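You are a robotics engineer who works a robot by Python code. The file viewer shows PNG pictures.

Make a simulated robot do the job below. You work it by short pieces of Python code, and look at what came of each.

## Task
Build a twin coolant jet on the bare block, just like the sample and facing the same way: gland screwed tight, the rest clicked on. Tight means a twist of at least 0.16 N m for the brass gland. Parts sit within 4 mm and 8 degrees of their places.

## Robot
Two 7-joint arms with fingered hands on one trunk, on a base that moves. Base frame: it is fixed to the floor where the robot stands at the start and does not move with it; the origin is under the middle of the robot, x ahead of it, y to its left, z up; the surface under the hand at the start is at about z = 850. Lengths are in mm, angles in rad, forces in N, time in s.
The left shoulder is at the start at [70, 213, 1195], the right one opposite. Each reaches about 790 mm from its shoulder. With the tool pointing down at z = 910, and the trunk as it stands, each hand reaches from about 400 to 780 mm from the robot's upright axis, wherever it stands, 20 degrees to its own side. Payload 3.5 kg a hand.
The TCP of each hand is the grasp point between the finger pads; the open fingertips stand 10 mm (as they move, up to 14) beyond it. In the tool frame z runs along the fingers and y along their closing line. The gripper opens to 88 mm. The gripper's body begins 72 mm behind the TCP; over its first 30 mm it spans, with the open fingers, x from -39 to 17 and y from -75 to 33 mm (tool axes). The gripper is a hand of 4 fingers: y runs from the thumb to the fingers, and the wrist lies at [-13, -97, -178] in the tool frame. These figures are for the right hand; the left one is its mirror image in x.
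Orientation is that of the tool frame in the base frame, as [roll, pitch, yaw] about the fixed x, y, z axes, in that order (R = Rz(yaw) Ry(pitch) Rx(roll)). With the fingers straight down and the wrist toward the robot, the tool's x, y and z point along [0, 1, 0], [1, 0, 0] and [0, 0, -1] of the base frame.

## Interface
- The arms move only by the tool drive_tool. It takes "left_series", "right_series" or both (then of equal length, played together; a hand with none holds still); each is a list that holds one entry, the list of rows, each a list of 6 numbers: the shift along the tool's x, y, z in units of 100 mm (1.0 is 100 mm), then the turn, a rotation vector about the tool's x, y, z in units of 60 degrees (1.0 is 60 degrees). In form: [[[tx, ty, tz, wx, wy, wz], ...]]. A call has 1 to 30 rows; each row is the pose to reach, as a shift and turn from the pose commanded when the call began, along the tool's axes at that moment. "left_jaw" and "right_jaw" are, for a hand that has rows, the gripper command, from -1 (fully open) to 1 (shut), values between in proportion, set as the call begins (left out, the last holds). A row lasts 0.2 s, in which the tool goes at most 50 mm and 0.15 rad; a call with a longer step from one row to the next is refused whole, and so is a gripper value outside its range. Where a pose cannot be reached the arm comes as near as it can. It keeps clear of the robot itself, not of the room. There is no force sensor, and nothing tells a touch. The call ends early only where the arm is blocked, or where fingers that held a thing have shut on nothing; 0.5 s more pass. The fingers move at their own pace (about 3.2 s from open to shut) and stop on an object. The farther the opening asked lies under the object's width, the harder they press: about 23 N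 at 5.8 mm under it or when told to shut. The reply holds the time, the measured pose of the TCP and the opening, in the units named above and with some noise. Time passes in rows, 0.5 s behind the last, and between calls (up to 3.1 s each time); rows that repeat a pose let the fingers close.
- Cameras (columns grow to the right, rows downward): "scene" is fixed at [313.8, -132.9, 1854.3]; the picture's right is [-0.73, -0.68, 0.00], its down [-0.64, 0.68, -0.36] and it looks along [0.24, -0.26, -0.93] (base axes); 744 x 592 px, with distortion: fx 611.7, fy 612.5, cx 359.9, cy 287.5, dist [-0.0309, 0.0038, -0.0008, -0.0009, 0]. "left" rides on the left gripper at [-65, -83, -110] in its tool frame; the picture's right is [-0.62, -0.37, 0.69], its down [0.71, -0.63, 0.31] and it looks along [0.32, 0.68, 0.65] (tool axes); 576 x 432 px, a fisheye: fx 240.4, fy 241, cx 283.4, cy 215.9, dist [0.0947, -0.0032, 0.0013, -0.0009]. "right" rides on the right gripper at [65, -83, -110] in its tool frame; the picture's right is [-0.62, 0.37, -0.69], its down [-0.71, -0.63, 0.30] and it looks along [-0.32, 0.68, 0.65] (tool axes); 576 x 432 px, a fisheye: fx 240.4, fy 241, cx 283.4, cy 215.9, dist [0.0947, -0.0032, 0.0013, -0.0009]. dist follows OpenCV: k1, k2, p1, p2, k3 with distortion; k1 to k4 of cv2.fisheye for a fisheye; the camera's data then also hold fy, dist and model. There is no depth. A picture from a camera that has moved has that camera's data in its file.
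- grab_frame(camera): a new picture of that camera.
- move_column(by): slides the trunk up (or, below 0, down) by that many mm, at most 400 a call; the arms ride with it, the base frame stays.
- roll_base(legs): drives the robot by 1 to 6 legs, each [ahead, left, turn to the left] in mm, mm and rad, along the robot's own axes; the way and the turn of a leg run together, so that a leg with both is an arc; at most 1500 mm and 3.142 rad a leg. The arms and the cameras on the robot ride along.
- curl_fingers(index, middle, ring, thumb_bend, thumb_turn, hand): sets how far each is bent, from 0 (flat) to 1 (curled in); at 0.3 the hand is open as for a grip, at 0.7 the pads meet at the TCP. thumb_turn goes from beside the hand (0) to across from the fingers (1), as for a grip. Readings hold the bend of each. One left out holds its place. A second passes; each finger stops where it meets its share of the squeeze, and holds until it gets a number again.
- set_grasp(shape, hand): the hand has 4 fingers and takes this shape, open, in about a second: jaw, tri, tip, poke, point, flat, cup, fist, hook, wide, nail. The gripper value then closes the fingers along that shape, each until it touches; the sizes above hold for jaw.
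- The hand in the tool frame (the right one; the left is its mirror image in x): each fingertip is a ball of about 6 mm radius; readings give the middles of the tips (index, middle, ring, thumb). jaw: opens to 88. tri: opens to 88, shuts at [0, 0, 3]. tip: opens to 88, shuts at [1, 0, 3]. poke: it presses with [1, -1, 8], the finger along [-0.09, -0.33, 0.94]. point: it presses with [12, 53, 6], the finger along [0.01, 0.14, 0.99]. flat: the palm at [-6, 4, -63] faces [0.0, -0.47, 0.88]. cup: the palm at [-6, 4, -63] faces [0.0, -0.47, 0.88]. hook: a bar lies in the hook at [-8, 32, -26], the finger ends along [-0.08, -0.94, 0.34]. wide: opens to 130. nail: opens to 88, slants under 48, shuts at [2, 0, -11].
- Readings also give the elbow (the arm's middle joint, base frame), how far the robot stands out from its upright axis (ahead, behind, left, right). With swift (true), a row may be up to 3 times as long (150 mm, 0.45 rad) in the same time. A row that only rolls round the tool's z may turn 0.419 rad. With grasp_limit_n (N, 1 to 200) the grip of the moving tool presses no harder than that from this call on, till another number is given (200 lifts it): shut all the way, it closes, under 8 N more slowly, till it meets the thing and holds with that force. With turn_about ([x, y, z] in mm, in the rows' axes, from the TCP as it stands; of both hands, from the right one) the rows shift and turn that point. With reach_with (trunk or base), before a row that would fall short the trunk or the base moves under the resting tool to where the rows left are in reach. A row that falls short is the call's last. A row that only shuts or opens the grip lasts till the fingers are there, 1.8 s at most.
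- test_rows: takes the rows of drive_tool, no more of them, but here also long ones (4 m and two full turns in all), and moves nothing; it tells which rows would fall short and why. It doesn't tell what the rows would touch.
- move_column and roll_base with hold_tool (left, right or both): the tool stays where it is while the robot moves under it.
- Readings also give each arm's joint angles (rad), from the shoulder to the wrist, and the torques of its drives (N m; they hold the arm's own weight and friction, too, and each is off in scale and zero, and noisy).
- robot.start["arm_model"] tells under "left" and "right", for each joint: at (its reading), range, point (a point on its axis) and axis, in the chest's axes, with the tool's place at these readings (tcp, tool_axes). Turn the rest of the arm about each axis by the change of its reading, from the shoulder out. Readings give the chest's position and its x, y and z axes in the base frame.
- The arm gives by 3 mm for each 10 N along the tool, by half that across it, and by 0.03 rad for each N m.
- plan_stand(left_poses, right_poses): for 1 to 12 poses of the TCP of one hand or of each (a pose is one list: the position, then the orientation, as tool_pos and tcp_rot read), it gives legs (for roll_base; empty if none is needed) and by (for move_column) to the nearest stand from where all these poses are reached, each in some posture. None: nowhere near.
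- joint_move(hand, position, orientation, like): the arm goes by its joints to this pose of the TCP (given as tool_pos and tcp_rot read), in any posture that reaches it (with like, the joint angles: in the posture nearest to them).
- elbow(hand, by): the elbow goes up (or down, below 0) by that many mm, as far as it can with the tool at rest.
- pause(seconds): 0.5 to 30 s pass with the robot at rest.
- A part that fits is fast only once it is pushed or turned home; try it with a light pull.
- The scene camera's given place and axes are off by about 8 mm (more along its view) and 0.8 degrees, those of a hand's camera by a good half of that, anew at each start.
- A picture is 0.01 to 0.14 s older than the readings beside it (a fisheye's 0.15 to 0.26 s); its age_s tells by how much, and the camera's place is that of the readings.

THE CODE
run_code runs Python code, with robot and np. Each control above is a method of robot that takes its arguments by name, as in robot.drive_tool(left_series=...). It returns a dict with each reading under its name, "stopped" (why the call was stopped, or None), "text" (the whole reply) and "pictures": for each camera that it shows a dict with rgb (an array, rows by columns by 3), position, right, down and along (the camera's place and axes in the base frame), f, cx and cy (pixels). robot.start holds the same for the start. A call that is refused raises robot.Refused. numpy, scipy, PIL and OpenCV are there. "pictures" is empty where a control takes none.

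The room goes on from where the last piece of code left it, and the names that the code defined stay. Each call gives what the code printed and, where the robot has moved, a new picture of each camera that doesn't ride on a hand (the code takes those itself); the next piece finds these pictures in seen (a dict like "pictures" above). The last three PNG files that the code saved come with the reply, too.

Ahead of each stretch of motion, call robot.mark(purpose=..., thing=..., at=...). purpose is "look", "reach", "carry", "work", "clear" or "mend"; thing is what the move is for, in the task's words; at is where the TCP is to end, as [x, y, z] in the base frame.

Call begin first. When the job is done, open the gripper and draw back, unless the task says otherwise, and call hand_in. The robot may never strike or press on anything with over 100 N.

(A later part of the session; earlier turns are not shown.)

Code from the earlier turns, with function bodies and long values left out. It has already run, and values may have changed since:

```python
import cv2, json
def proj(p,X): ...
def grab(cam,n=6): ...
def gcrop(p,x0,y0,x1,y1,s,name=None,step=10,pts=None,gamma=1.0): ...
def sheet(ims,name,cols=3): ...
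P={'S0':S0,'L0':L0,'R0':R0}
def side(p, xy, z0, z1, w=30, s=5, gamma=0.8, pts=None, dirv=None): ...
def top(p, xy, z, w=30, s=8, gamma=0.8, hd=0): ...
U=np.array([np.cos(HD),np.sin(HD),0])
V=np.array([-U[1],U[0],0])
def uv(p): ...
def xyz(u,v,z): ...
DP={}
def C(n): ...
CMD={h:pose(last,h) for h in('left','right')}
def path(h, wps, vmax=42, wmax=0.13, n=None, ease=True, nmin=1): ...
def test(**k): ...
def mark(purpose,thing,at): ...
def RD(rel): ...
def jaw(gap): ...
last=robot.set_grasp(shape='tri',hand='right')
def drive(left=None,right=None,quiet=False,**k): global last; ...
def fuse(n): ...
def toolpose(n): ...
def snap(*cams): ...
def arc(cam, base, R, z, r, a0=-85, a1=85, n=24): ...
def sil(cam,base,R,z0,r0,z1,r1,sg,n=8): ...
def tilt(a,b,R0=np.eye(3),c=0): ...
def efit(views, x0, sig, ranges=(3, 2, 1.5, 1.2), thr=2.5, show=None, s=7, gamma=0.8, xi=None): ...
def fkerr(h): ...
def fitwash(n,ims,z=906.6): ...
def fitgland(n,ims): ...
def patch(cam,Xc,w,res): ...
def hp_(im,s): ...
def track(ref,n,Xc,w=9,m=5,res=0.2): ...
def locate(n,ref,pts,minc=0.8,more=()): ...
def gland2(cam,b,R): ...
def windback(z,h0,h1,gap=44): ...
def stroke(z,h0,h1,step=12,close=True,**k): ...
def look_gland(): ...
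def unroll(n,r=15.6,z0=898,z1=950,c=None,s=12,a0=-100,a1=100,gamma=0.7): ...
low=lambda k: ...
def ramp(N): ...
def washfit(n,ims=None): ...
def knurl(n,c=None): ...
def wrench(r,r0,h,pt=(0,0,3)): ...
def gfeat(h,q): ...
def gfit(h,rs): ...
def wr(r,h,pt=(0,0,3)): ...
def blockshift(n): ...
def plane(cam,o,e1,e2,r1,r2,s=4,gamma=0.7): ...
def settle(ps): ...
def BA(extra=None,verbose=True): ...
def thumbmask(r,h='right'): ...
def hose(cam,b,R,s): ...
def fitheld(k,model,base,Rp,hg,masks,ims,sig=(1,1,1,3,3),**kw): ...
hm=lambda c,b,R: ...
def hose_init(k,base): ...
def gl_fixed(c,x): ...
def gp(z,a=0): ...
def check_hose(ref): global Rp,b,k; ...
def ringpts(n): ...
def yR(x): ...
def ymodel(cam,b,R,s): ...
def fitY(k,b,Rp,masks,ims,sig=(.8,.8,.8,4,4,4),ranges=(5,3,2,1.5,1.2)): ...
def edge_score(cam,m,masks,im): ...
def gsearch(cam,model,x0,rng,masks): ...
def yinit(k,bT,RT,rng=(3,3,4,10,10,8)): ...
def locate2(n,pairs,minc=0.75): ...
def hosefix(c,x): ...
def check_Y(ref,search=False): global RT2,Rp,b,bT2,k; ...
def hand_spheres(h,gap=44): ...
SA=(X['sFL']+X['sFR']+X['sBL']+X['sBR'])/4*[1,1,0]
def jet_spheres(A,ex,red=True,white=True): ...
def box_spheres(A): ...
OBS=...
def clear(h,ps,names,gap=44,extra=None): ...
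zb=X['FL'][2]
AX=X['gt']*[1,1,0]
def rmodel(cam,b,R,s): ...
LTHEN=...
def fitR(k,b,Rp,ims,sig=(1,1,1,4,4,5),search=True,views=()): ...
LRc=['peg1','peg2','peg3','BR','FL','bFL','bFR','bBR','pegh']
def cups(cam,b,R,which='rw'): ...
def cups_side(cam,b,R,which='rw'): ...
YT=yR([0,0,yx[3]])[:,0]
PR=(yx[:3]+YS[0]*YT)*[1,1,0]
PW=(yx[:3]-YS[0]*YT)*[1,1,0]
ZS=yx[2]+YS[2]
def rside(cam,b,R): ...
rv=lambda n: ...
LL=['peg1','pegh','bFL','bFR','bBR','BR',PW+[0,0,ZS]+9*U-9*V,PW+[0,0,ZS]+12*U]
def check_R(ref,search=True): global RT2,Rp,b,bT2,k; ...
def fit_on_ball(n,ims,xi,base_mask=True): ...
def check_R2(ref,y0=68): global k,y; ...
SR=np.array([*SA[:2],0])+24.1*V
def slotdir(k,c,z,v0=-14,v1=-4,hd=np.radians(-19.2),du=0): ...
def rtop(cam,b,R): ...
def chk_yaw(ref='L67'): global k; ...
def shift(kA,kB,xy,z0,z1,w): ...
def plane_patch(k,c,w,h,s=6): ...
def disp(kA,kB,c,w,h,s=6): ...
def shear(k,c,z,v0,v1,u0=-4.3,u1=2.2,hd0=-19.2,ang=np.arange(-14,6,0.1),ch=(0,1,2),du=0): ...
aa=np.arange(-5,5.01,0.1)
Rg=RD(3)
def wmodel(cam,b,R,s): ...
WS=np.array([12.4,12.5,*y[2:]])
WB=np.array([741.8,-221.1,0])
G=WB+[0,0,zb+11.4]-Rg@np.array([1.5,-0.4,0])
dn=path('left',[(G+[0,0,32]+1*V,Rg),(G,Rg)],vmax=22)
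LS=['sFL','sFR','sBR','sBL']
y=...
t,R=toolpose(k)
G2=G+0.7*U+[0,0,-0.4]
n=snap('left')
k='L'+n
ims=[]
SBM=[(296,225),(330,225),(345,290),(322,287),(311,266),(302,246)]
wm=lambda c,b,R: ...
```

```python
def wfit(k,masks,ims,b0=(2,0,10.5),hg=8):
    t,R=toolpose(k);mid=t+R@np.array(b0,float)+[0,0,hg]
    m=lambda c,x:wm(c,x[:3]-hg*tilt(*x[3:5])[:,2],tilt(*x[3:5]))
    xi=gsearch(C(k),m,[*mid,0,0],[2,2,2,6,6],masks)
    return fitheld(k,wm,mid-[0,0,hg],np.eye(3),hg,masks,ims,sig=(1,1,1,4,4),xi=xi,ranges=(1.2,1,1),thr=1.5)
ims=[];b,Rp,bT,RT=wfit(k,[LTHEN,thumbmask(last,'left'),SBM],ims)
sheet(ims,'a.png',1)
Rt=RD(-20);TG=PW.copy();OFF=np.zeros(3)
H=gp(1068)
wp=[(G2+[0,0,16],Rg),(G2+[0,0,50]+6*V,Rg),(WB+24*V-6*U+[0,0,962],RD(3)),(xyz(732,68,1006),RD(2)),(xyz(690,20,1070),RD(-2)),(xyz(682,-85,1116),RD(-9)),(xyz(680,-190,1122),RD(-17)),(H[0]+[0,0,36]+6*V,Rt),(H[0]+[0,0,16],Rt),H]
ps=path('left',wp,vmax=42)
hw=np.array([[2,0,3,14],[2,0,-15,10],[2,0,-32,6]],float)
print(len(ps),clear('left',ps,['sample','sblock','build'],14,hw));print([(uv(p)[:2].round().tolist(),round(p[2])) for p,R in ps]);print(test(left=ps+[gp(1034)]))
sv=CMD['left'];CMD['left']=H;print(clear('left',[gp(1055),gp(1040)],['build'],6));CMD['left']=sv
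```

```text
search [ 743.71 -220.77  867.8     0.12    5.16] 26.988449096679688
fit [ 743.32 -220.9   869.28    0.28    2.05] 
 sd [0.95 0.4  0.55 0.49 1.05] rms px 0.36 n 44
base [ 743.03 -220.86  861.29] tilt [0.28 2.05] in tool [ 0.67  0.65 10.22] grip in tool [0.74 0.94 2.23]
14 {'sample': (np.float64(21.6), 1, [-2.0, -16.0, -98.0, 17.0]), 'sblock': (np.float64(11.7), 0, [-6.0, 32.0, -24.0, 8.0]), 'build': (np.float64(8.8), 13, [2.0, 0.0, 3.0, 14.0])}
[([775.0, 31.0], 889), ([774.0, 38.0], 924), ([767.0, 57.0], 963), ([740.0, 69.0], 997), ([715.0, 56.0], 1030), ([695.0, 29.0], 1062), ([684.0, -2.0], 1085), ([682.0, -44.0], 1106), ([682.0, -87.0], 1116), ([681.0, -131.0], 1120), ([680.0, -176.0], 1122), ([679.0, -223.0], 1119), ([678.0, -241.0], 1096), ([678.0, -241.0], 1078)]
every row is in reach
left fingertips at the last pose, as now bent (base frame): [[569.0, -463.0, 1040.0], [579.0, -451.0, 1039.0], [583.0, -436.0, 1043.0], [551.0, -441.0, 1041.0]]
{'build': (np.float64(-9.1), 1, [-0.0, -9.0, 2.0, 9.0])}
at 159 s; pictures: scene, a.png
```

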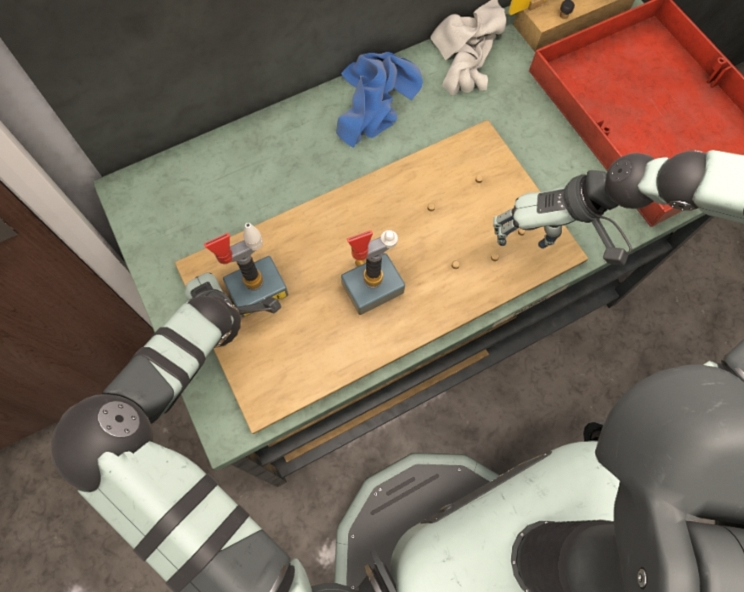

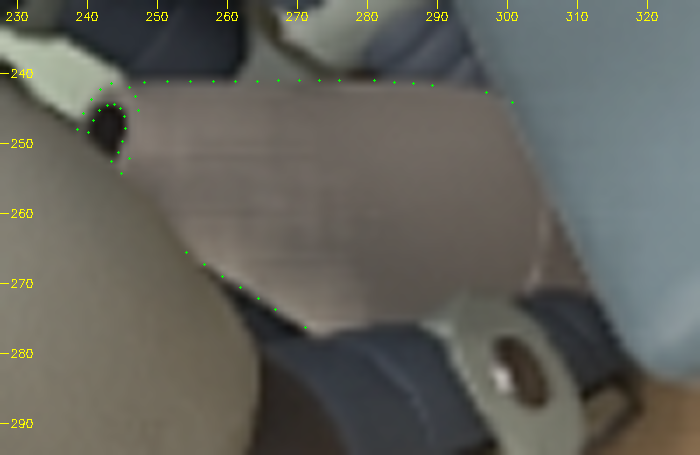

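```python
Rt=RD(-27);bT=np.array([1.3,0.3,10.2]);H=gp(1066)
wp=[(G2+[0,0,16],Rg),(G2+[0,0,50]+6*V,Rg),(WB+24*V-6*U+[0,0,962],RD(3)),(xyz(732,68,1006),RD(2)),(xyz(690,20,1070),RD(-3)),(xyz(682,-85,1116),RD(-13)),(xyz(680,-190,1122),RD(-24)),(H[0]+[0,0,38]+6*V,Rt),(H[0]+[0,0,20],Rt),(H[0]+[0,0,5],Rt)]
ps=[(G2+[0,0,5],Rg)]+path('left',wp,vmax=42)+[H]
print(len(ps),clear('left',ps,['sample','sblock','build'],2,hw))
mark('carry','white round nozzle',gp(ZS)[0])
drive(left=settle(ps))
n=snap('left','right','scene');k='L'+n;ims=[]
locate2(k,[('L58',LL)]);locate2('R'+n,[('R55',LRc)])
b,Rp,bT_,RT=wfit(k,[LTHEN,thumbmask(last,'left')],ims,bT)
sheet([P[k]['rgb']]+ims+[gcrop(P['R'+n],310,25,420,115,6,gamma=0.9,pts=proj(C('R'+n),np.vstack([a for a,_ in wm(C('R'+n),b,Rp)])))],'a.png',3)
```

```text
16 {'sample': (np.float64(21.6), 2, [-2.0, -16.0, -98.0, 17.0]), 'sblock': (np.float64(11.4), 0, [-6.0, 28.0, -24.0, 8.0]), 'build': (np.float64(6.7), 15, [2.0, 0.0, 3.0, 14.0])}
left t 163.1 pos [ 563.6 -449.6 1074.6] err [ 0.92 -0.32 -1.6 ] rot err [ 0.27 -0.06  0.4 ] hd -45.6 gap 13.6 
  tips [[-5.4, 13.6, 3.0], [10.2, 12.5, 2.9], [23.0, 6.7, 0.1], [-3.6, -16.1, 2.9]] bend [0.63, 0.64, 0.7, 0.62, 0.99] 
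  q [2.323, -0.026, 1.082, 1.677, 0.792, -0.072, -0.239] tau [12.01, 4.06, 4.13, -3.49, -0.21, 0.43, 0.06] chest z 1195.7
   {"left joints allow a turn about the tool's z of": [2.269, -0.524]}
snap 75
L75 ncc [0.94, 0.94, 0.81, 0.74, 0.92, 0.86, 0.39, 0.08] DP [-0.75  0.14 -0.14  0.02 -0.02  0.06] res [0.09 0.09 0.49 0.5  0.03] tool [ 563.95 -449.54 1076.15]
R75 ncc [0.98, 0.98, 0.98, 0.94, 0.95, 0.98, 0.96, 0.97, 0.97] DP [ 0.47 -0.61 -0.08  0.    0.01  0.  ] res [0.15 0.19 0.23 0.16 0.1  0.03 0.28 0.24 0.14] tool [ 418.96 -598.79 1008.86]
search [ 565.34 -449.51 1072.55    0.9     1.23] 28.475927352905273
fit [ 564.24 -449.32 1073.87    0.21   -0.05] 
 sd [0.48 0.13 0.56 0.24 0.62] rms px 0.24 n 54
base [ 564.25 -449.29 1065.87] tilt [ 0.21 -0.05] in tool [ 0.34  0.06 10.28] grip in tool [0.35 0.05 2.28]
at 163 s; pictures: scene
```

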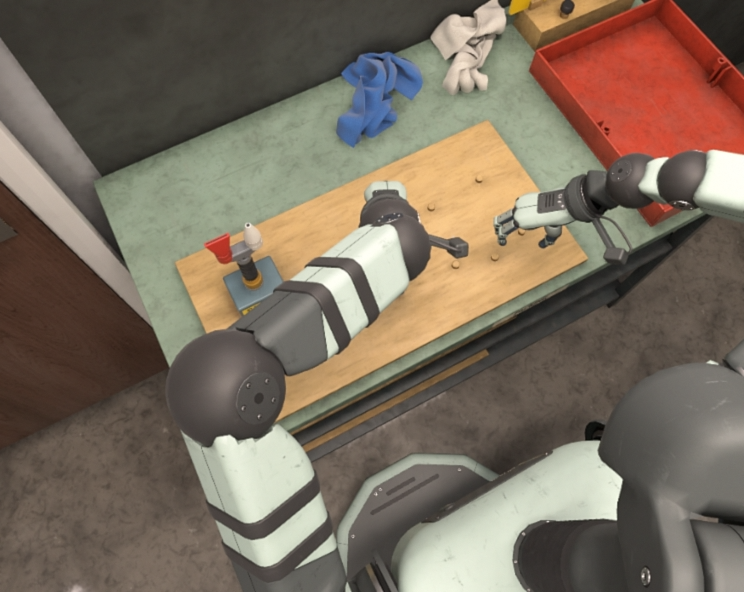

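```python
n=snap('left','right');k='L'+n;ims=[]
locate2(k,[('L58',LL)]);locate2('R'+n,[('R55',LRc)])
b,Rp,bT_,RT=wfit(k,[LTHEN,thumbmask(last,'left')],ims,bT)
cupm=lambda c,x:[arc(c,x,np.eye(3),0,12.4,0,345,24),arc(c,x,np.eye(3),12,4.5,0,345,12)]
q=np.vstack([a for a,_ in cupm(C(k),PW+[0,0,ZS])]+[a for a,_ in wm(C(k),b,Rp)])
q2=np.vstack([a for a,_ in cupm(C('R'+n),PW+[0,0,ZS])]+[a for a,_ in wm(C('R'+n),b,Rp)])
sheet([gcrop(P[k],230,225,360,310,7,pts=proj(C(k),q),gamma=1.0),gcrop(P['R'+n],315,35,405,110,8,gamma=1.0,pts=proj(C('R'+n),q2))],'w%s.png'%n,2)
print(PW,CMD['left'][0])
```

```text
snap 76
L76 ncc [0.94, 0.94, 0.81, 0.74, 0.92, 0.86, 0.39, 0.08] DP [-0.75  0.14 -0.14  0.02 -0.02  0.06] res [0.09 0.09 0.49 0.5  0.03] tool [ 563.95 -449.54 1076.15]
R76 ncc [0.98, 0.98, 0.98, 0.94, 0.95, 0.98, 0.96, 0.97, 0.97] DP [ 0.51 -0.59 -0.09  0.01  0.    0.01] res [0.2  0.16 0.2  0.18 0.09 0.02 0.3  0.26 0.14] tool [ 418.97 -598.81 1008.89]
search [ 565.74 -449.6  1072.05    0.2     1.12] 28.50262451171875
fit [ 564.25 -449.34 1073.84    0.18    0.01] 
 sd [0.48 0.13 0.56 0.24 0.62] rms px 0.24 n 52
base [ 564.25 -449.31 1065.84] tilt [0.18 0.01] in tool [ 0.32  0.07 10.31] grip in tool [0.34 0.07 2.31]
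[ 563.82 -448.59    0.  ] [ 562.68 -449.28 1076.2 ]
at 163 s; pictures: w76.png
```

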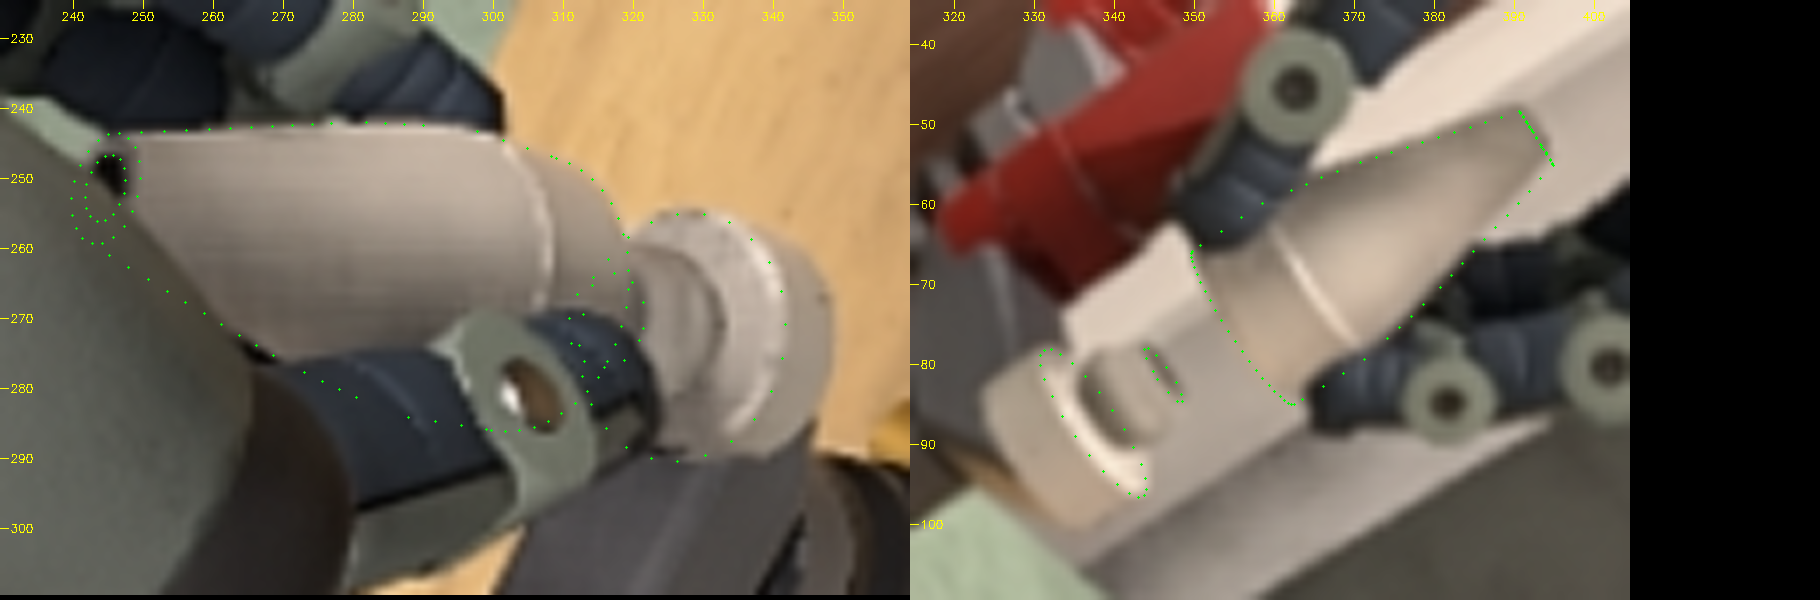

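```python
OFF=np.array([-0.2,0.4,0])
def chk_W(ref):
    global k,b,Rp
    n=snap('left','right');k='L'+n;ims=[]
    locate2(k,[(ref,LL)]);locate2('R'+n,[('R55',LRc)]);t,R=toolpose(k)
    b,Rp,bt,RT=wfit(k,[LTHEN,thumbmask(last,'left'),[(309,240),(335,240),(335,300),(309,300)]],ims,(0.5,0,9.5))
    print('cmd err',t-CMD['left'][0],'axis in tool',R.T@(PW+[0,0,ZS]-t),'F',wr(last,'left',(1,0,8)))
    q=lambda c:proj(c,np.vstack([a for a,_ in wm(c,PW+[0,0,ZS+0.8],np.eye(3))]))
    sheet([gcrop(P[k],225,225,345,305,7,pts=q(C(k)),gamma=0.9),gcrop(P['R'+n],310,45,390,110,8,gamma=0.9,pts=q(C('R'+n)))],'w%s.png'%n,2)
mark('carry','white round nozzle',gp(1044.5)[0])
drive(left=[gp(z) for z in(1060,1054,1050,1047,1044.5)])
chk_W('L76')
```

```text
left t 164.5 pos [ 562.7 -449.6 1054.9] err [ 0.22 -0.72  0.2 ] rot err [ 0.27 -0.06  0.4 ] hd -45.6 gap 13.6 
  tips [[-5.4, 14.8, 4.3], [10.5, 13.5, 2.9], [23.0, 6.7, 0.1], [0.5, -15.6, 1.7]] bend [0.63, 0.64, 0.7, 0.61, 1.0] 
  q [2.288, -0.038, 1.059, 1.695, 0.775, -0.021, -0.225] tau [12.51, 4.45, 4.29, -3.42, -0.16, 0.32, 0.05] chest z 1195.7
   {"left joints allow a turn about the tool's z of": [2.269, -0.524]}
snap 77
L77 ncc [0.97, 0.97, 0.96, 0.93, 0.94, 0.92, 0.15, 0.19] DP [ 0.43 -0.13  0.45  0.03  0.07  0.03] res [0.   0.13 0.09 0.33 0.06 0.05] tool [ 562.78 -449.8  1054.43]
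R77 ncc [0.98, 0.99, 0.99, 0.95, 0.92, 0.97, 0.96, 0.97, 0.97] DP [ 0.49  0.06 -0.5  -0.02  0.    0.03] res [0.18 0.14 0.15 0.27 0.07 0.07 0.43 0.21 0.12] tool [ 418.86 -599.24 1009.  ]
search [ 565.12 -448.66 1051.18    2.9     2.47] 27.373525619506836
fit [ 563.26 -448.59 1052.38    1.3     2.5 ] 
 sd [0.85 0.18 0.57 0.36 1.17] rms px 0.45 n 42
base [ 562.91 -448.41 1044.39] tilt [1.3 2.5] in tool [ 1.02 -0.87 10.05] grip in tool [ 1.17 -0.52  2.06]
cmd err [ 0.3  -0.92 -0.27] axis in tool [ 1.53 -0.09 13.73] F [-0.64  0.99  0.62 -0.01 -0.   -0.  ]
at 164 s; pictures: scene, w77.png
```

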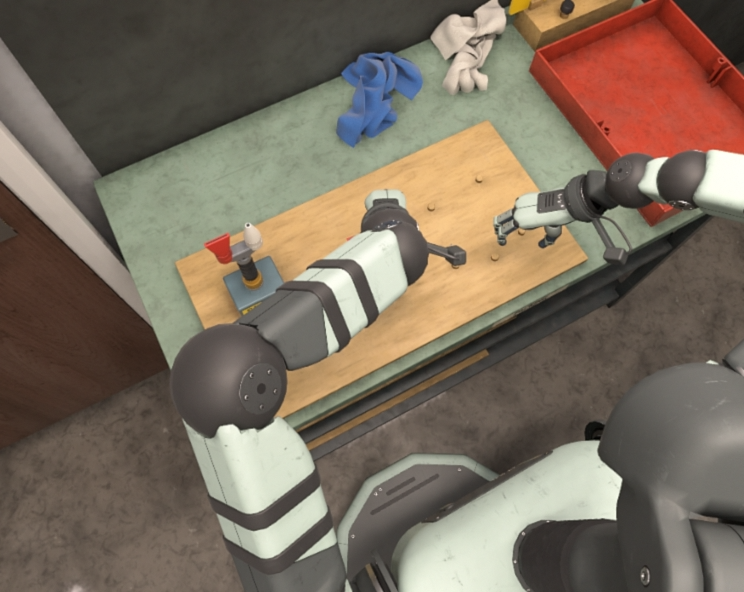

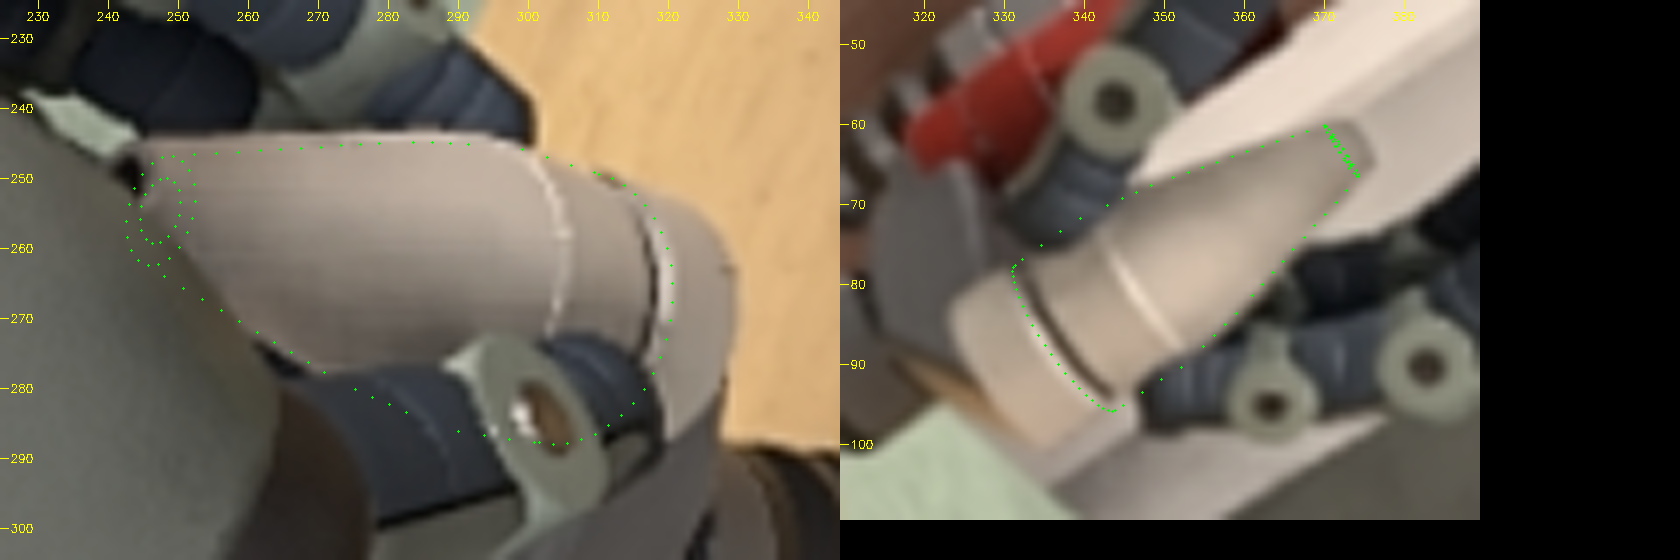

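```python
mark('work','white round nozzle',gp(1033)[0])
drive(left=[gp(z) for z in(1041,1038,1035,1033)])
chk_W('L77')
```

```text
left t 165.7 pos [ 562.  -450.6 1050.1] err [-0.48 -1.72  6.9 ] rot err [-0.35 -0.42  0.4 ] hd -45.6 gap 13.5 
  tips [[-6.3, 12.8, 3.2], [10.5, 13.5, 2.9], [23.0, 6.7, 0.1], [0.3, -15.2, 2.3]] bend [0.64, 0.64, 0.7, 0.61, 1.0] 
  q [2.276, -0.042, 1.051, 1.695, 0.763, 0.002, -0.225] tau [6.07, 1.74, 0.3, -0.65, 0.68, -0.93, -0.09] chest z 1194.2
   {"left joints allow a turn about the tool's z of": [2.269, -0.524]}
snap 78
L78 ncc [0.95, 0.95, 0.95, 0.96, 0.97, 0.84, 0.87, 0.82] DP [-2.72 -0.39  0.52 -0.12  0.37  0.01] res [0.55 0.29 0.5  0.18 0.32 0.14 3.75 0.22] tool [ 563.17 -450.88 1052.29]
R78 ncc [0.97, 0.96, 0.98, 0.94, 0.91, 0.97, 0.96, 0.97, 0.98] DP [ 0.34 -0.76  0.46 -0.06  0.05  0.05] res [0.17 0.32 0.04 0.23 0.17 0.03 0.29 0.18 0.02] tool [ 417.84 -598.85 1009.32]
search [ 564.99 -448.9  1049.91    3.61    3.98] 26.538034439086914
fit [ 564.79 -449.35 1051.66    0.95    0.61] 
 sd [1.31 0.26 0.75 0.41 1.21] rms px 0.38 n 36
base [ 564.71 -449.22 1043.67] tilt [0.95 0.61] in tool [ 2.28 -0.14  8.62] grip in tool [2.23 0.04 0.63]
cmd err [ 0.69 -2.    9.09] axis in tool [ 2.09 -1.22 11.58] F [  1.29   0.72 -14.97   0.     0.02  -0.01]
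at 166 s; pictures: scene, w78.png
```

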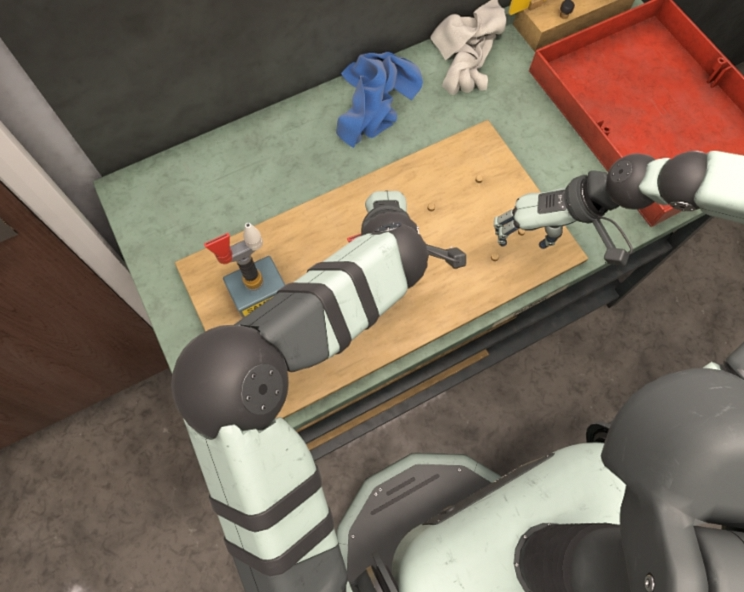

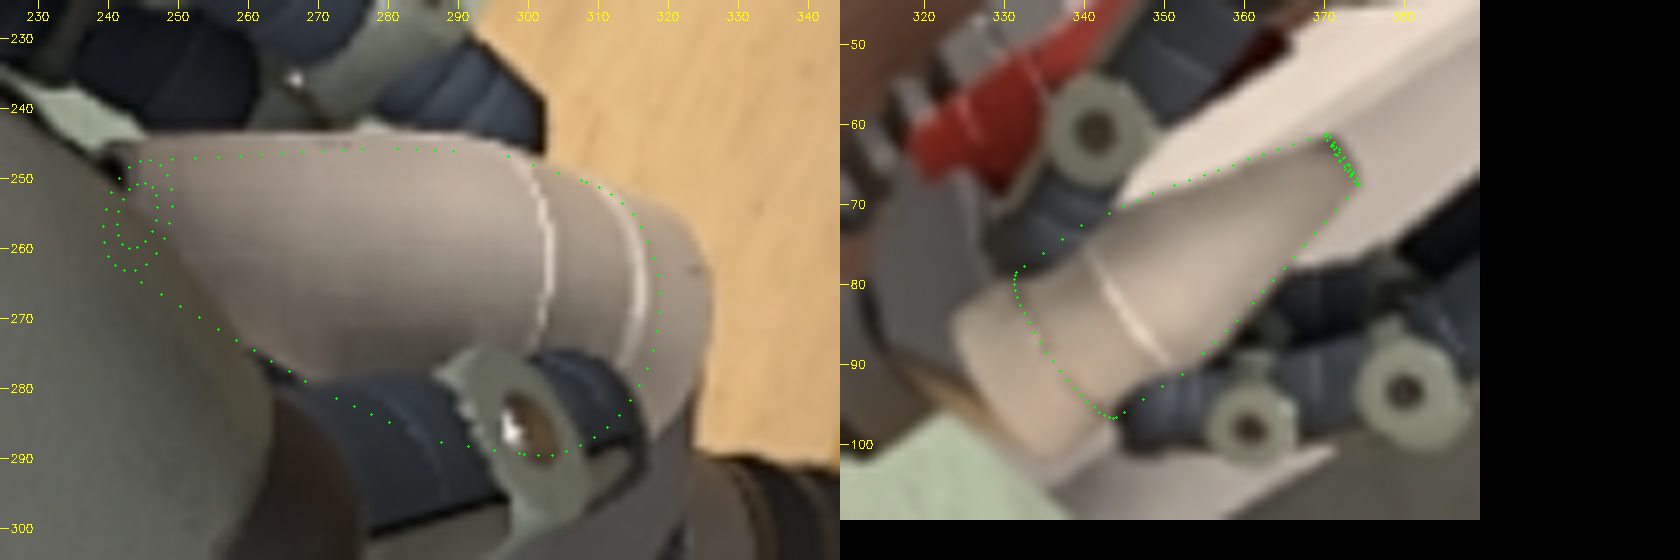

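```python
LL0=LL;LL=LL[:6]
mark('work','white round nozzle',gp(1044.5)[0])
drive(left=[gp(z) for z in(1038,1042.5,1044.5)])
chk_W('L77')
```

```text
left t 166.6 pos [ 562.4 -449.3 1052. ] err [-0.08 -0.42 -2.7 ] rot err [0.39 0.06 0.29] hd -45.7 gap 13.4 
  tips [[-6.3, 12.8, 3.2], [10.5, 13.5, 2.9], [23.0, 6.7, 0.1], [-0.8, -15.3, 1.4]] bend [0.64, 0.64, 0.7, 0.61, 1.0] 
  q [2.286, -0.038, 1.056, 1.7, 0.77, -0.016, -0.225] tau [13.45, 4.97, 4.1, -3.44, 0.19, 0.5, 0.09] chest z 1193.1
   {"left joints allow a turn about the tool's z of": [2.269, -0.524]}
snap 79
L79 ncc [0.98, 0.96, 0.97, 0.97, 0.99, 0.92] DP [-0.33  0.04  0.06  0.07 -0.02  0.02] res [0.02 0.13 0.03 0.02 0.01 0.2 ] tool [ 562.63 -450.05 1052.73]
R79 ncc [0.99, 0.98, 0.98, 0.95, 0.93, 0.98, 0.96, 0.98, 0.99] DP [ 0.14 -0.64  0.96 -0.04  0.03  0.05] res [0.02 0.25 0.04 0.12 0.11 0.09 0.21 0.1  0.12] tool [ 419.19 -599.53 1008.85]
search [ 564.81 -448.72 1049.26    2.29    2.08] 27.39594268798828
fit [ 563.76 -448.85 1051.3     0.16    0.17] 
 sd [1.04 0.2  0.58 0.35 1.12] rms px 0.36 n 38
base [ 563.74 -448.83 1043.3 ] tilt [0.16 0.17] in tool [ 1.61 -0.07  9.44] grip in tool [ 1.64 -0.07  1.44]
cmd err [ 0.16 -1.17 -1.97] axis in tool [ 1.83 -0.17 12.03] F [-0.2   2.17  2.15 -0.01 -0.02  0.1 ]
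at 167 s; pictures: scene, w79.png
```

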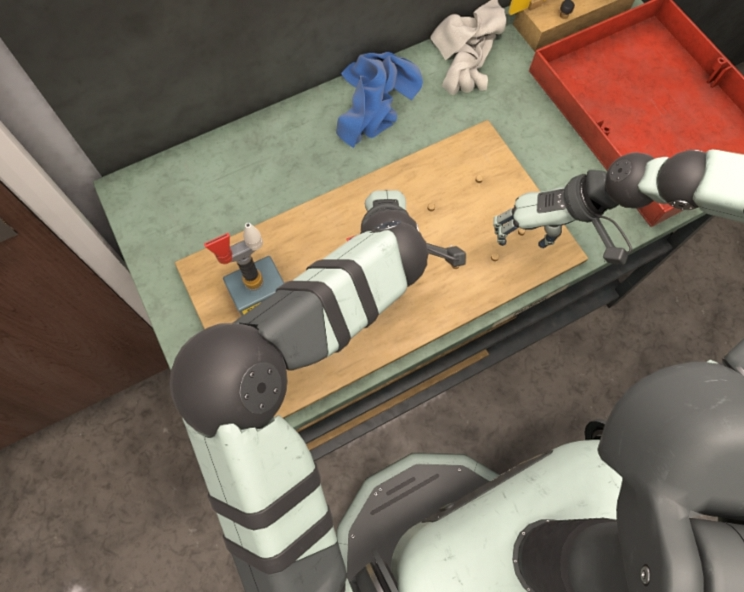

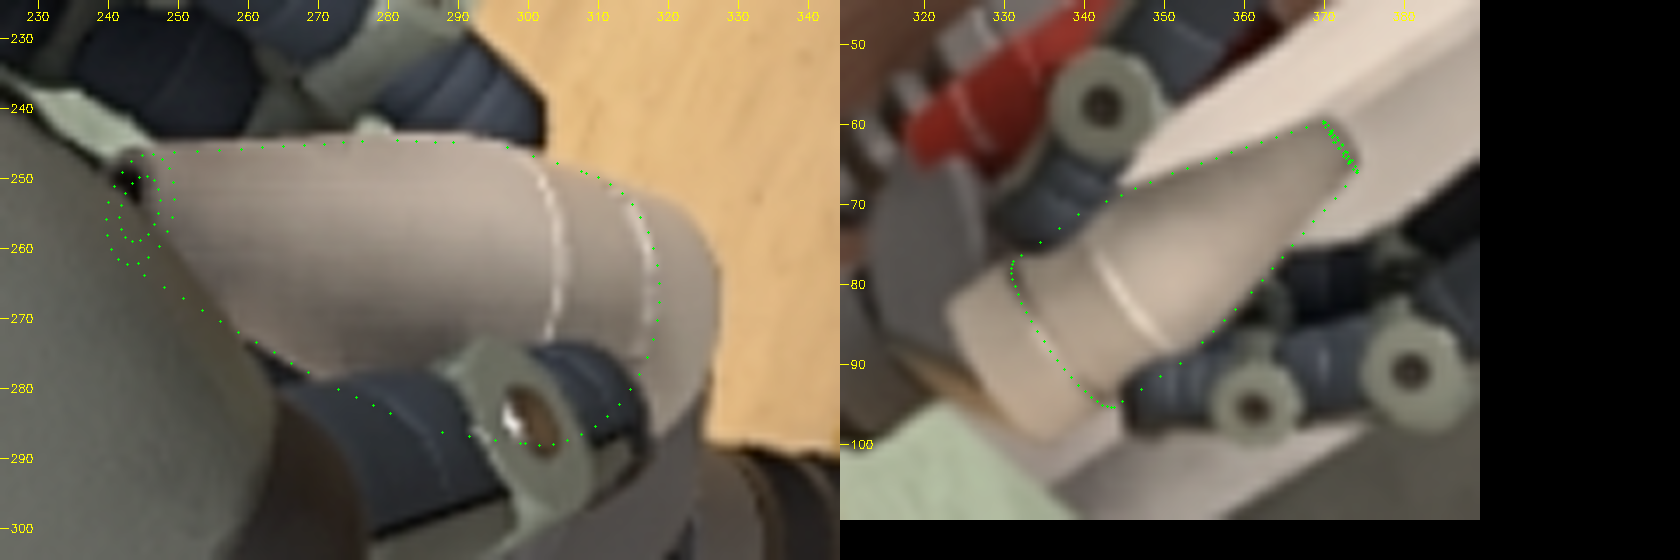

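```python
mark('work','white round nozzle',gp(1047.5)[0])
drive(left=[gp(1046.5),gp(1047.5)])
chk_W('L79')
for m in('77','79','80'): print(m,'top',disp('R78','R'+m,PW+[0,0,1083],7,8),'rim',disp('R78','R'+m,PW+[0,0,1051],6,5),'cup',disp('R78','R'+m,PW+[0,0,1030],12,6),'neck',disp('R78','R'+m,AX+[0,0,1010],14,10))
```

```text
left t 167.1 pos [ 563.1 -450.1 1053.2] err [ 0.62 -1.22 -4.5 ] rot err [0.43 0.1  0.18] hd -45.8 gap 13.2 
  tips [[-6.3, 12.8, 3.2], [10.5, 13.5, 2.9], [23.0, 6.7, 0.1], [-0.8, -15.3, 1.4]] bend [0.64, 0.64, 0.7, 0.61, 1.0] 
  q [2.288, -0.038, 1.056, 1.7, 0.77, -0.019, -0.227] tau [15.92, 6.64, 4.98, -5.3, 0.01, 1.22, 0.23] chest z 1193.1
   {"left joints allow a turn about the tool's z of": [2.269, -0.524]}
snap 80
L80 ncc [0.97, 0.99, 0.98, 0.98, 0.99, 0.9] DP [ 0.06  0.38 -0.23 -0.   -0.01 -0.  ] res [0.18 0.11 0.01 0.01 0.02 0.13] tool [ 562.69 -449.83 1053.53]
R80 ncc [0.99, 0.98, 0.99, 0.96, 0.97, 0.98, 0.96, 0.98, 0.99] DP [ 0.02 -0.7   0.68 -0.05  0.02  0.03] res [0.1  0.2  0.09 0.14 0.09 0.1  0.33 0.25 0.16] tool [ 419.05 -599.56 1008.95]
search [ 564.98 -449.02 1051.2     1.02   -0.94] 27.15192985534668
fit [ 563.29 -448.71 1051.89    0.38   -0.29] 
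 sd [0.83 0.17 0.54 0.32 0.99] rms px 0.37 n 42
base [ 563.33 -448.66 1043.89] tilt [ 0.38 -0.29] in tool [ 1.24 -0.34  9.65] grip in tool [ 1.2  -0.37  1.65]
cmd err [ 0.21 -0.95 -4.17] axis in tool [ 1.63 -0.03 12.83] F [ 0.78  1.45  7.54 -0.02 -0.01  0.21]
77 top [0.04 2.22 0.95] rim [-0.62  2.27  0.98] cup [-0.66  0.27  0.98] neck [-0.35  0.13  0.99]
79 top [-0.54  0.38  0.95] rim [-0.92  0.41  0.98] cup [-0.93  0.39  0.99] neck [-0.32  0.16  0.98]
80 top [-0.67  0.45  0.95] rim [-0.97  0.4   0.98] cup [-0.93  0.39  0.99] neck [-0.42  0.19  0.98]
at 167 s; pictures: scene, w80.png
```

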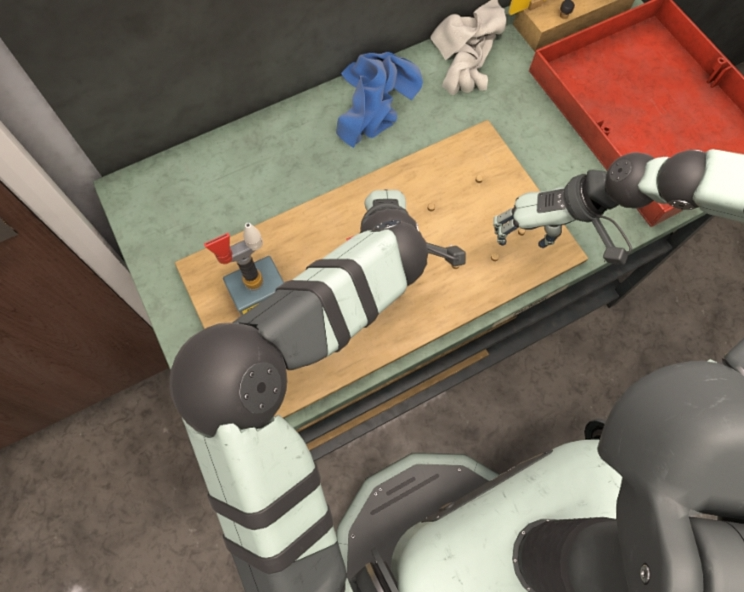

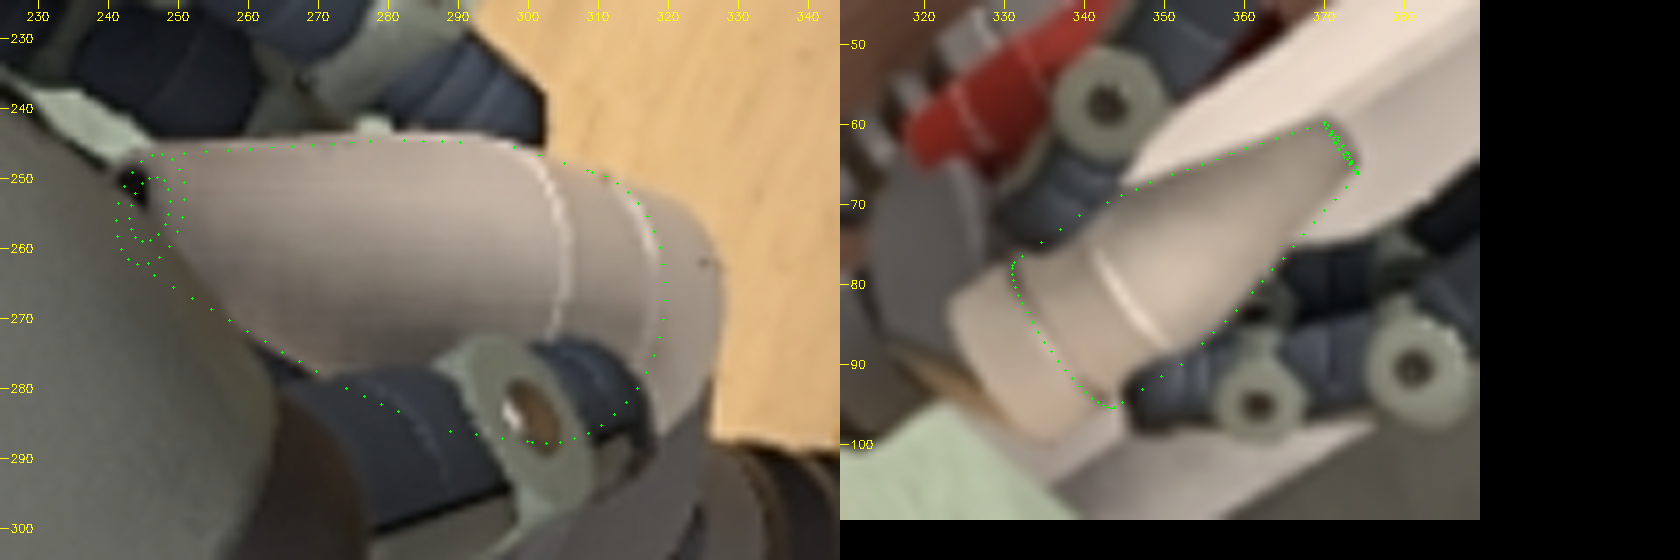

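```python
OBS['build']=jet_spheres(AX,YT,True,True)
o1=[gp(1044)]+[gp(1041.5)]*5
sv=CMD['left'];CMD['left']=o1[-1];p0=o1[-1][0]
up=path('left',[(p0+[0,0,30],Rt),(p0+[0,0,62]-2*U,Rt),(xyz(650,-215,1138),RD(-26)),(xyz(612,-130,1142),RD(-22)),(xyz(600,-40,1130),RD(-18))],vmax=38)
up=[(p0+[0,0,5],Rt)]+up
cl=clear('left',up,['build','sample'],44);print(len(up),cl)
CMD['left']=sv
tt=test(left=o1+up);print(tt)
assert cl['build'][0]>3 and cl['sample'][0]>40 and 'every row' in tt
mark('clear','white round nozzle',up[-1][0])
drive(left=o1+settle(up),left_jaw=jaw(56))
n=snap('left','right','scene');k='L'+n
locate2('R'+n,[('R55',LRc)])
try: locate2(k,[('L71',LL0)])
except Exception as e: print(e)
print('slot',shear(k,PR,1087.4,-13,13,ang=np.arange(-11,-2,0.1)),'block',shear(k,AX,900,-38,38,-3,3,ang=aa,du=-34))
sheet([P[k]['rgb'],P['R'+n]['rgb'],top(C(k),PR,1087.4,30,7,0.7,np.radians(-19.2-6.5)),gcrop(P['S'+n],190,200,430,325,3),gcrop(P['R'+n],220,15,385,180,3,gamma=0.7)],'f%s.png'%n,3)
```

```text
10 {'build': (np.float64(6.9), 0, [-0.0, -28.0, 2.0, 9.0]), 'sample': (np.float64(129.9), 9, [25.0, 36.0, -15.0, 8.0])}
every row is in reach
left fingertips at the last pose, as now bent (base frame): [[560.0, -247.0, 1126.0], [570.0, -234.0, 1126.0], [572.0, -220.0, 1129.0], [541.0, -225.0, 1127.0]]
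left t 171.0 pos [ 554.4 -236.3 1129.4] err [ 0.11 -3.14 -0.6 ] rot err [-0.08  0.18  0.28] hd -36.7 gap 53.1 
  tips [[-4.7, 34.1, 2.9], [9.3, 34.0, 2.5], [22.9, 33.9, 1.3], [-0.4, -33.9, 1.5]] bend [0.45, 0.45, 0.45, 0.47, 0.99] 
  q [2.642, 0.634, 1.066, 2.307, 0.977, -0.11, -0.194] tau [7.76, -2.65, 4.49, -4.21, -0.16, 0.35, 0.1] chest z 1195.3
   {"left joints allow a turn about the tool's z of": [3.316, -1.92]}
snap 81
R81 ncc [0.98, 0.98, 0.97, 0.95, 0.96, 0.99, 0.98, 0.99, 0.98] DP [ 0.02 -0.99  0.69 -0.01  0.02  0.05] res [0.13 0.18 0.02 0.09 0.12 0.13 0.28 0.09 0.02] tool [ 418.83 -598.8  1009.11]
L81 ncc [0.77, 0.89, 0.37, 0.8, 0.24, 0.76, 0.16, 0.28] DP [-0.26 -0.59  0.11  0.13  0.01 -0.  ] res [0.36 0.13 0.19 0.32] tool [ 554.95 -237.1  1129.74]
slot (np.float64(-6.7), np.float64(24.1)) block (np.float64(-0.1), np.float64(1.6))
at 171 s; pictures: scene
```

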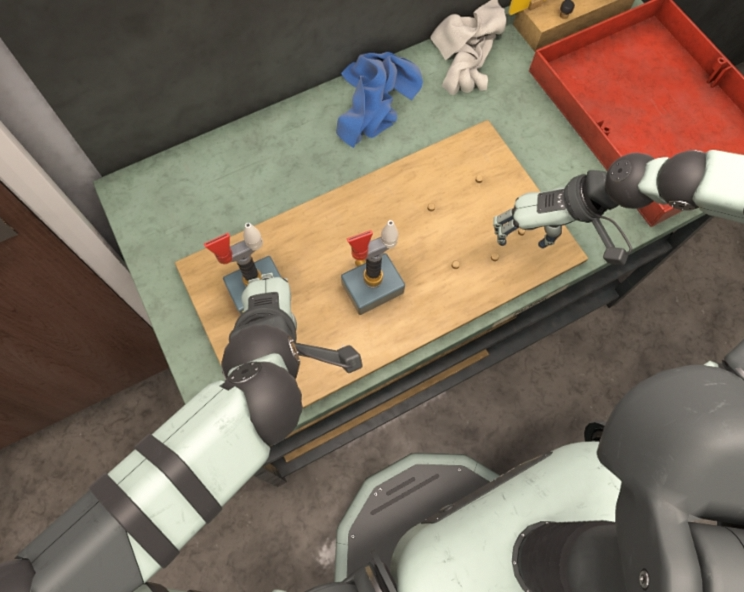

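```python
import time
n=snap('left','right','scene');k='L'+n;DP[k]=DP['L81'];DP['R'+n]=DP['R81']
S=dict(P['S'+n]);S['rgb']=np.mean([grab('scene')['rgb'] for _ in range(4)],0).astype(np.uint8);P['S'+n]=S
print('scene: twin slot',shear('S'+n,PR,1087.4,-13,13,-2,6,ang=np.arange(-13,2,0.1)),'sample slot',shear('S'+n,SR,1087.4,-13,13,-2,6,ang=np.arange(-7,7,0.1)))
print('left: twin slot',shear(k,PR,1087.4,-13,13,-2,6,ang=np.arange(-11,-2,0.1)),shear(k,PR,1087.4,-13,13,ang=np.arange(-11,-2,0.1)))
for m in('71','75',n): print(m,'cup',disp('R55','R'+m,PW+[0,0,1030],12,6),'neck',disp('R55','R'+m,AX+[0,0,1010],14,10),'red',disp('R71','R'+m,PR+[0,0,1075],14,14))
sheet([P[k]['rgb'],P['R'+n]['rgb'],top(C(k),PR,1087.4,30,7,0.7,np.radians(-19.2-6.5)),gcrop(S,190,200,420,325,3),gcrop(P['R'+n],220,15,385,180,3,gamma=0.7),cv2.resize(P['S0']['rgb'],None,fx=.8,fy=.8)],'final_a.png',3)
sheet([side(C(k),AX,885,1100,50,3,0.7,dirv=-V),side(C('S'+n),AX,885,1100,50,3,0.7,dirv=-V),side(C('S72'),SA,885,1100,50,3,0.7,dirv=-V),side(C('R'+n),AX,885,1100,50,3,0.6),side(C('L72'),SA,885,1100,50,3,0.6,dirv=-V)],'final_b.png',5)
time.sleep(1)
```

```text
snap 82
scene: twin slot (np.float64(-6.4), np.float64(6.8)) sample slot (np.float64(-0.1), np.float64(4.0))
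left: twin slot (np.float64(-6.9), np.float64(59.7)) (np.float64(-6.7), np.float64(24.6))
71 cup [0.23 0.04 0.99] neck [0.21 0.14 0.89] red [ 0. -0.  1.]
75 cup [0.52 0.19 0.96] neck [-0.11 -0.03  0.78] red [2.02 2.26 0.41]
82 cup [0.03 0.16 0.99] neck [0.07 0.13 0.92] red [-0.05 -0.    0.99]
at 171 s; pictures: final_b.png
```

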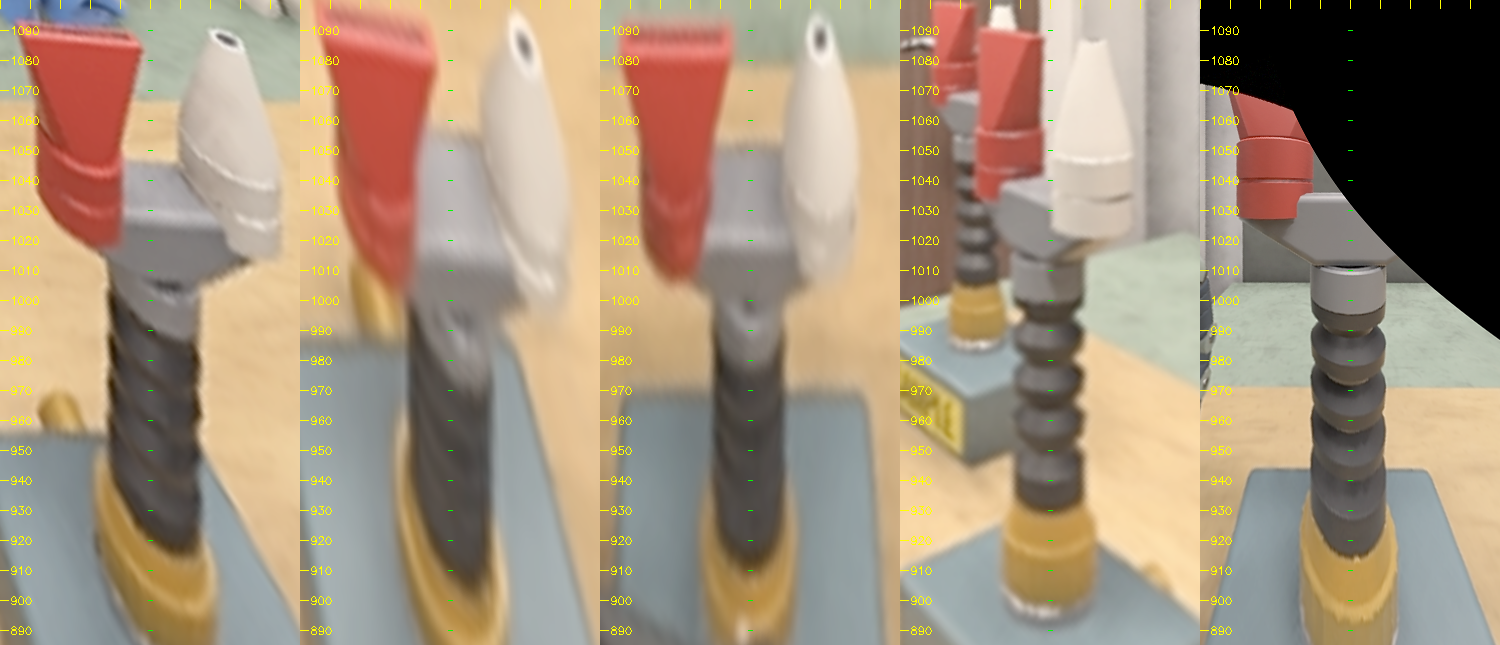

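```python
time.sleep(1.5)
sheet([P['S0']['rgb'],S['rgb'],P[k]['rgb'],P['R'+n]['rgb']],'final_c.png',2)
time.sleep(1)
```

```text
at 171 s; pictures: final_c.png
```

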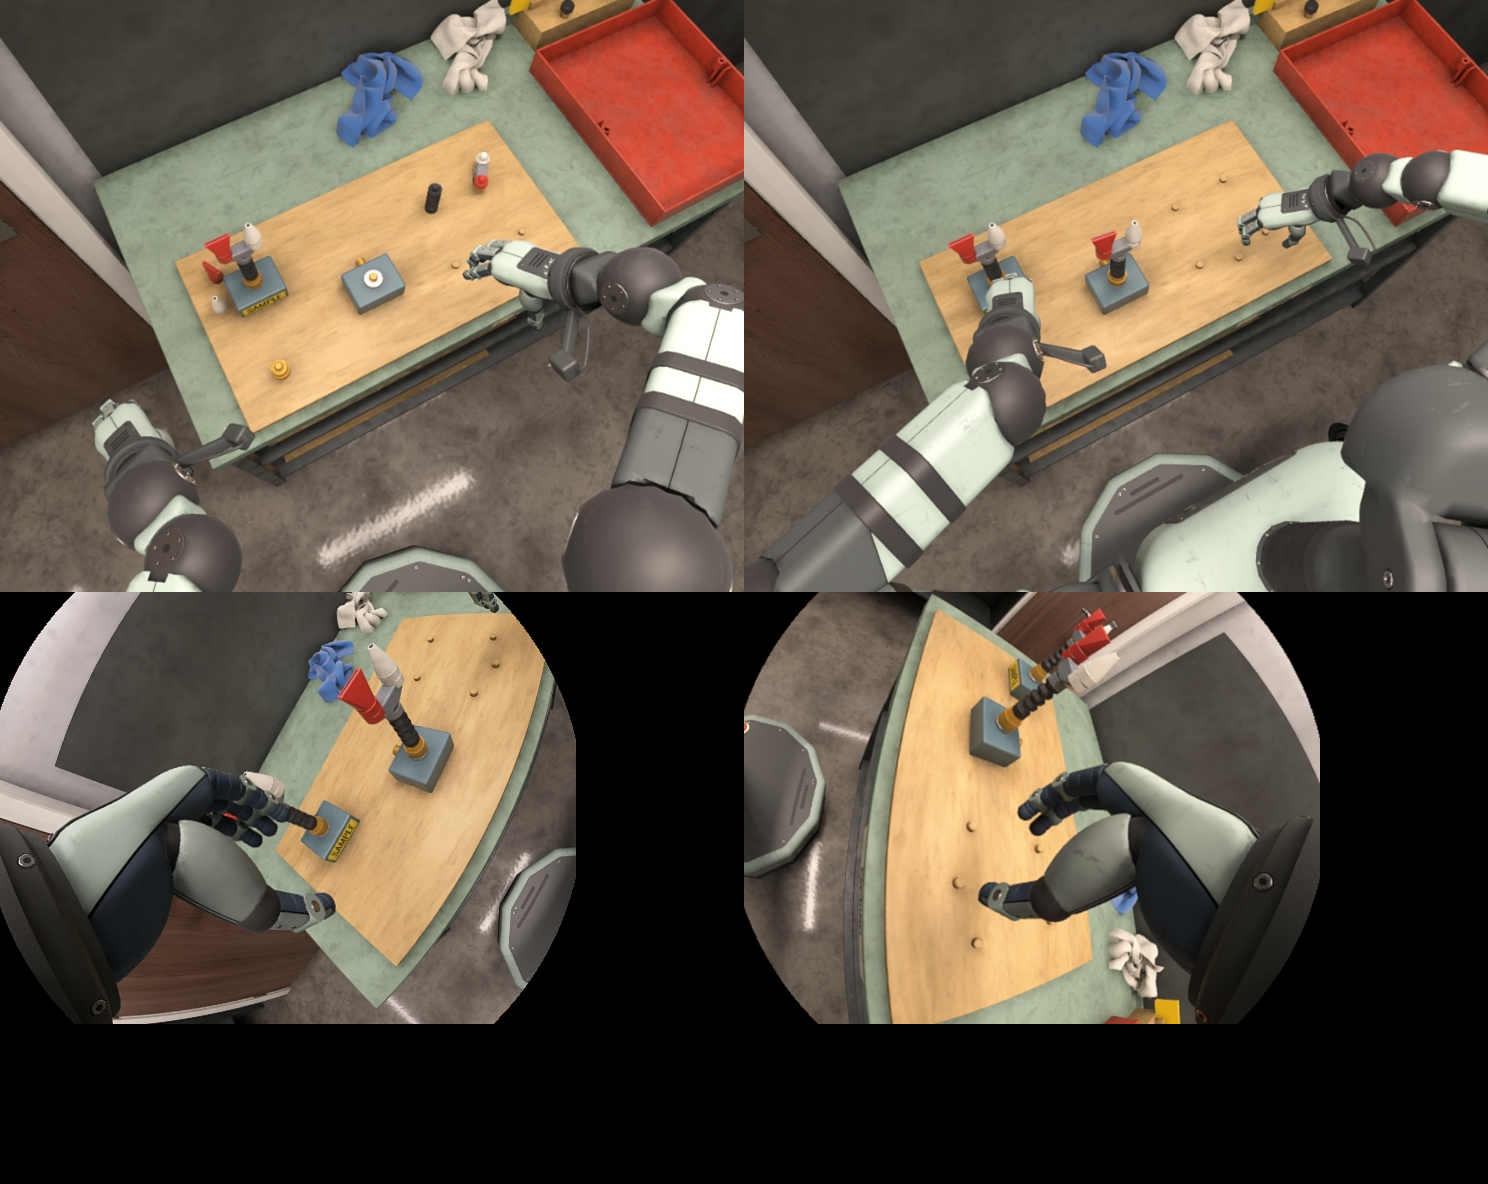

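Request:
hand_in()

```text
Handed in.
```

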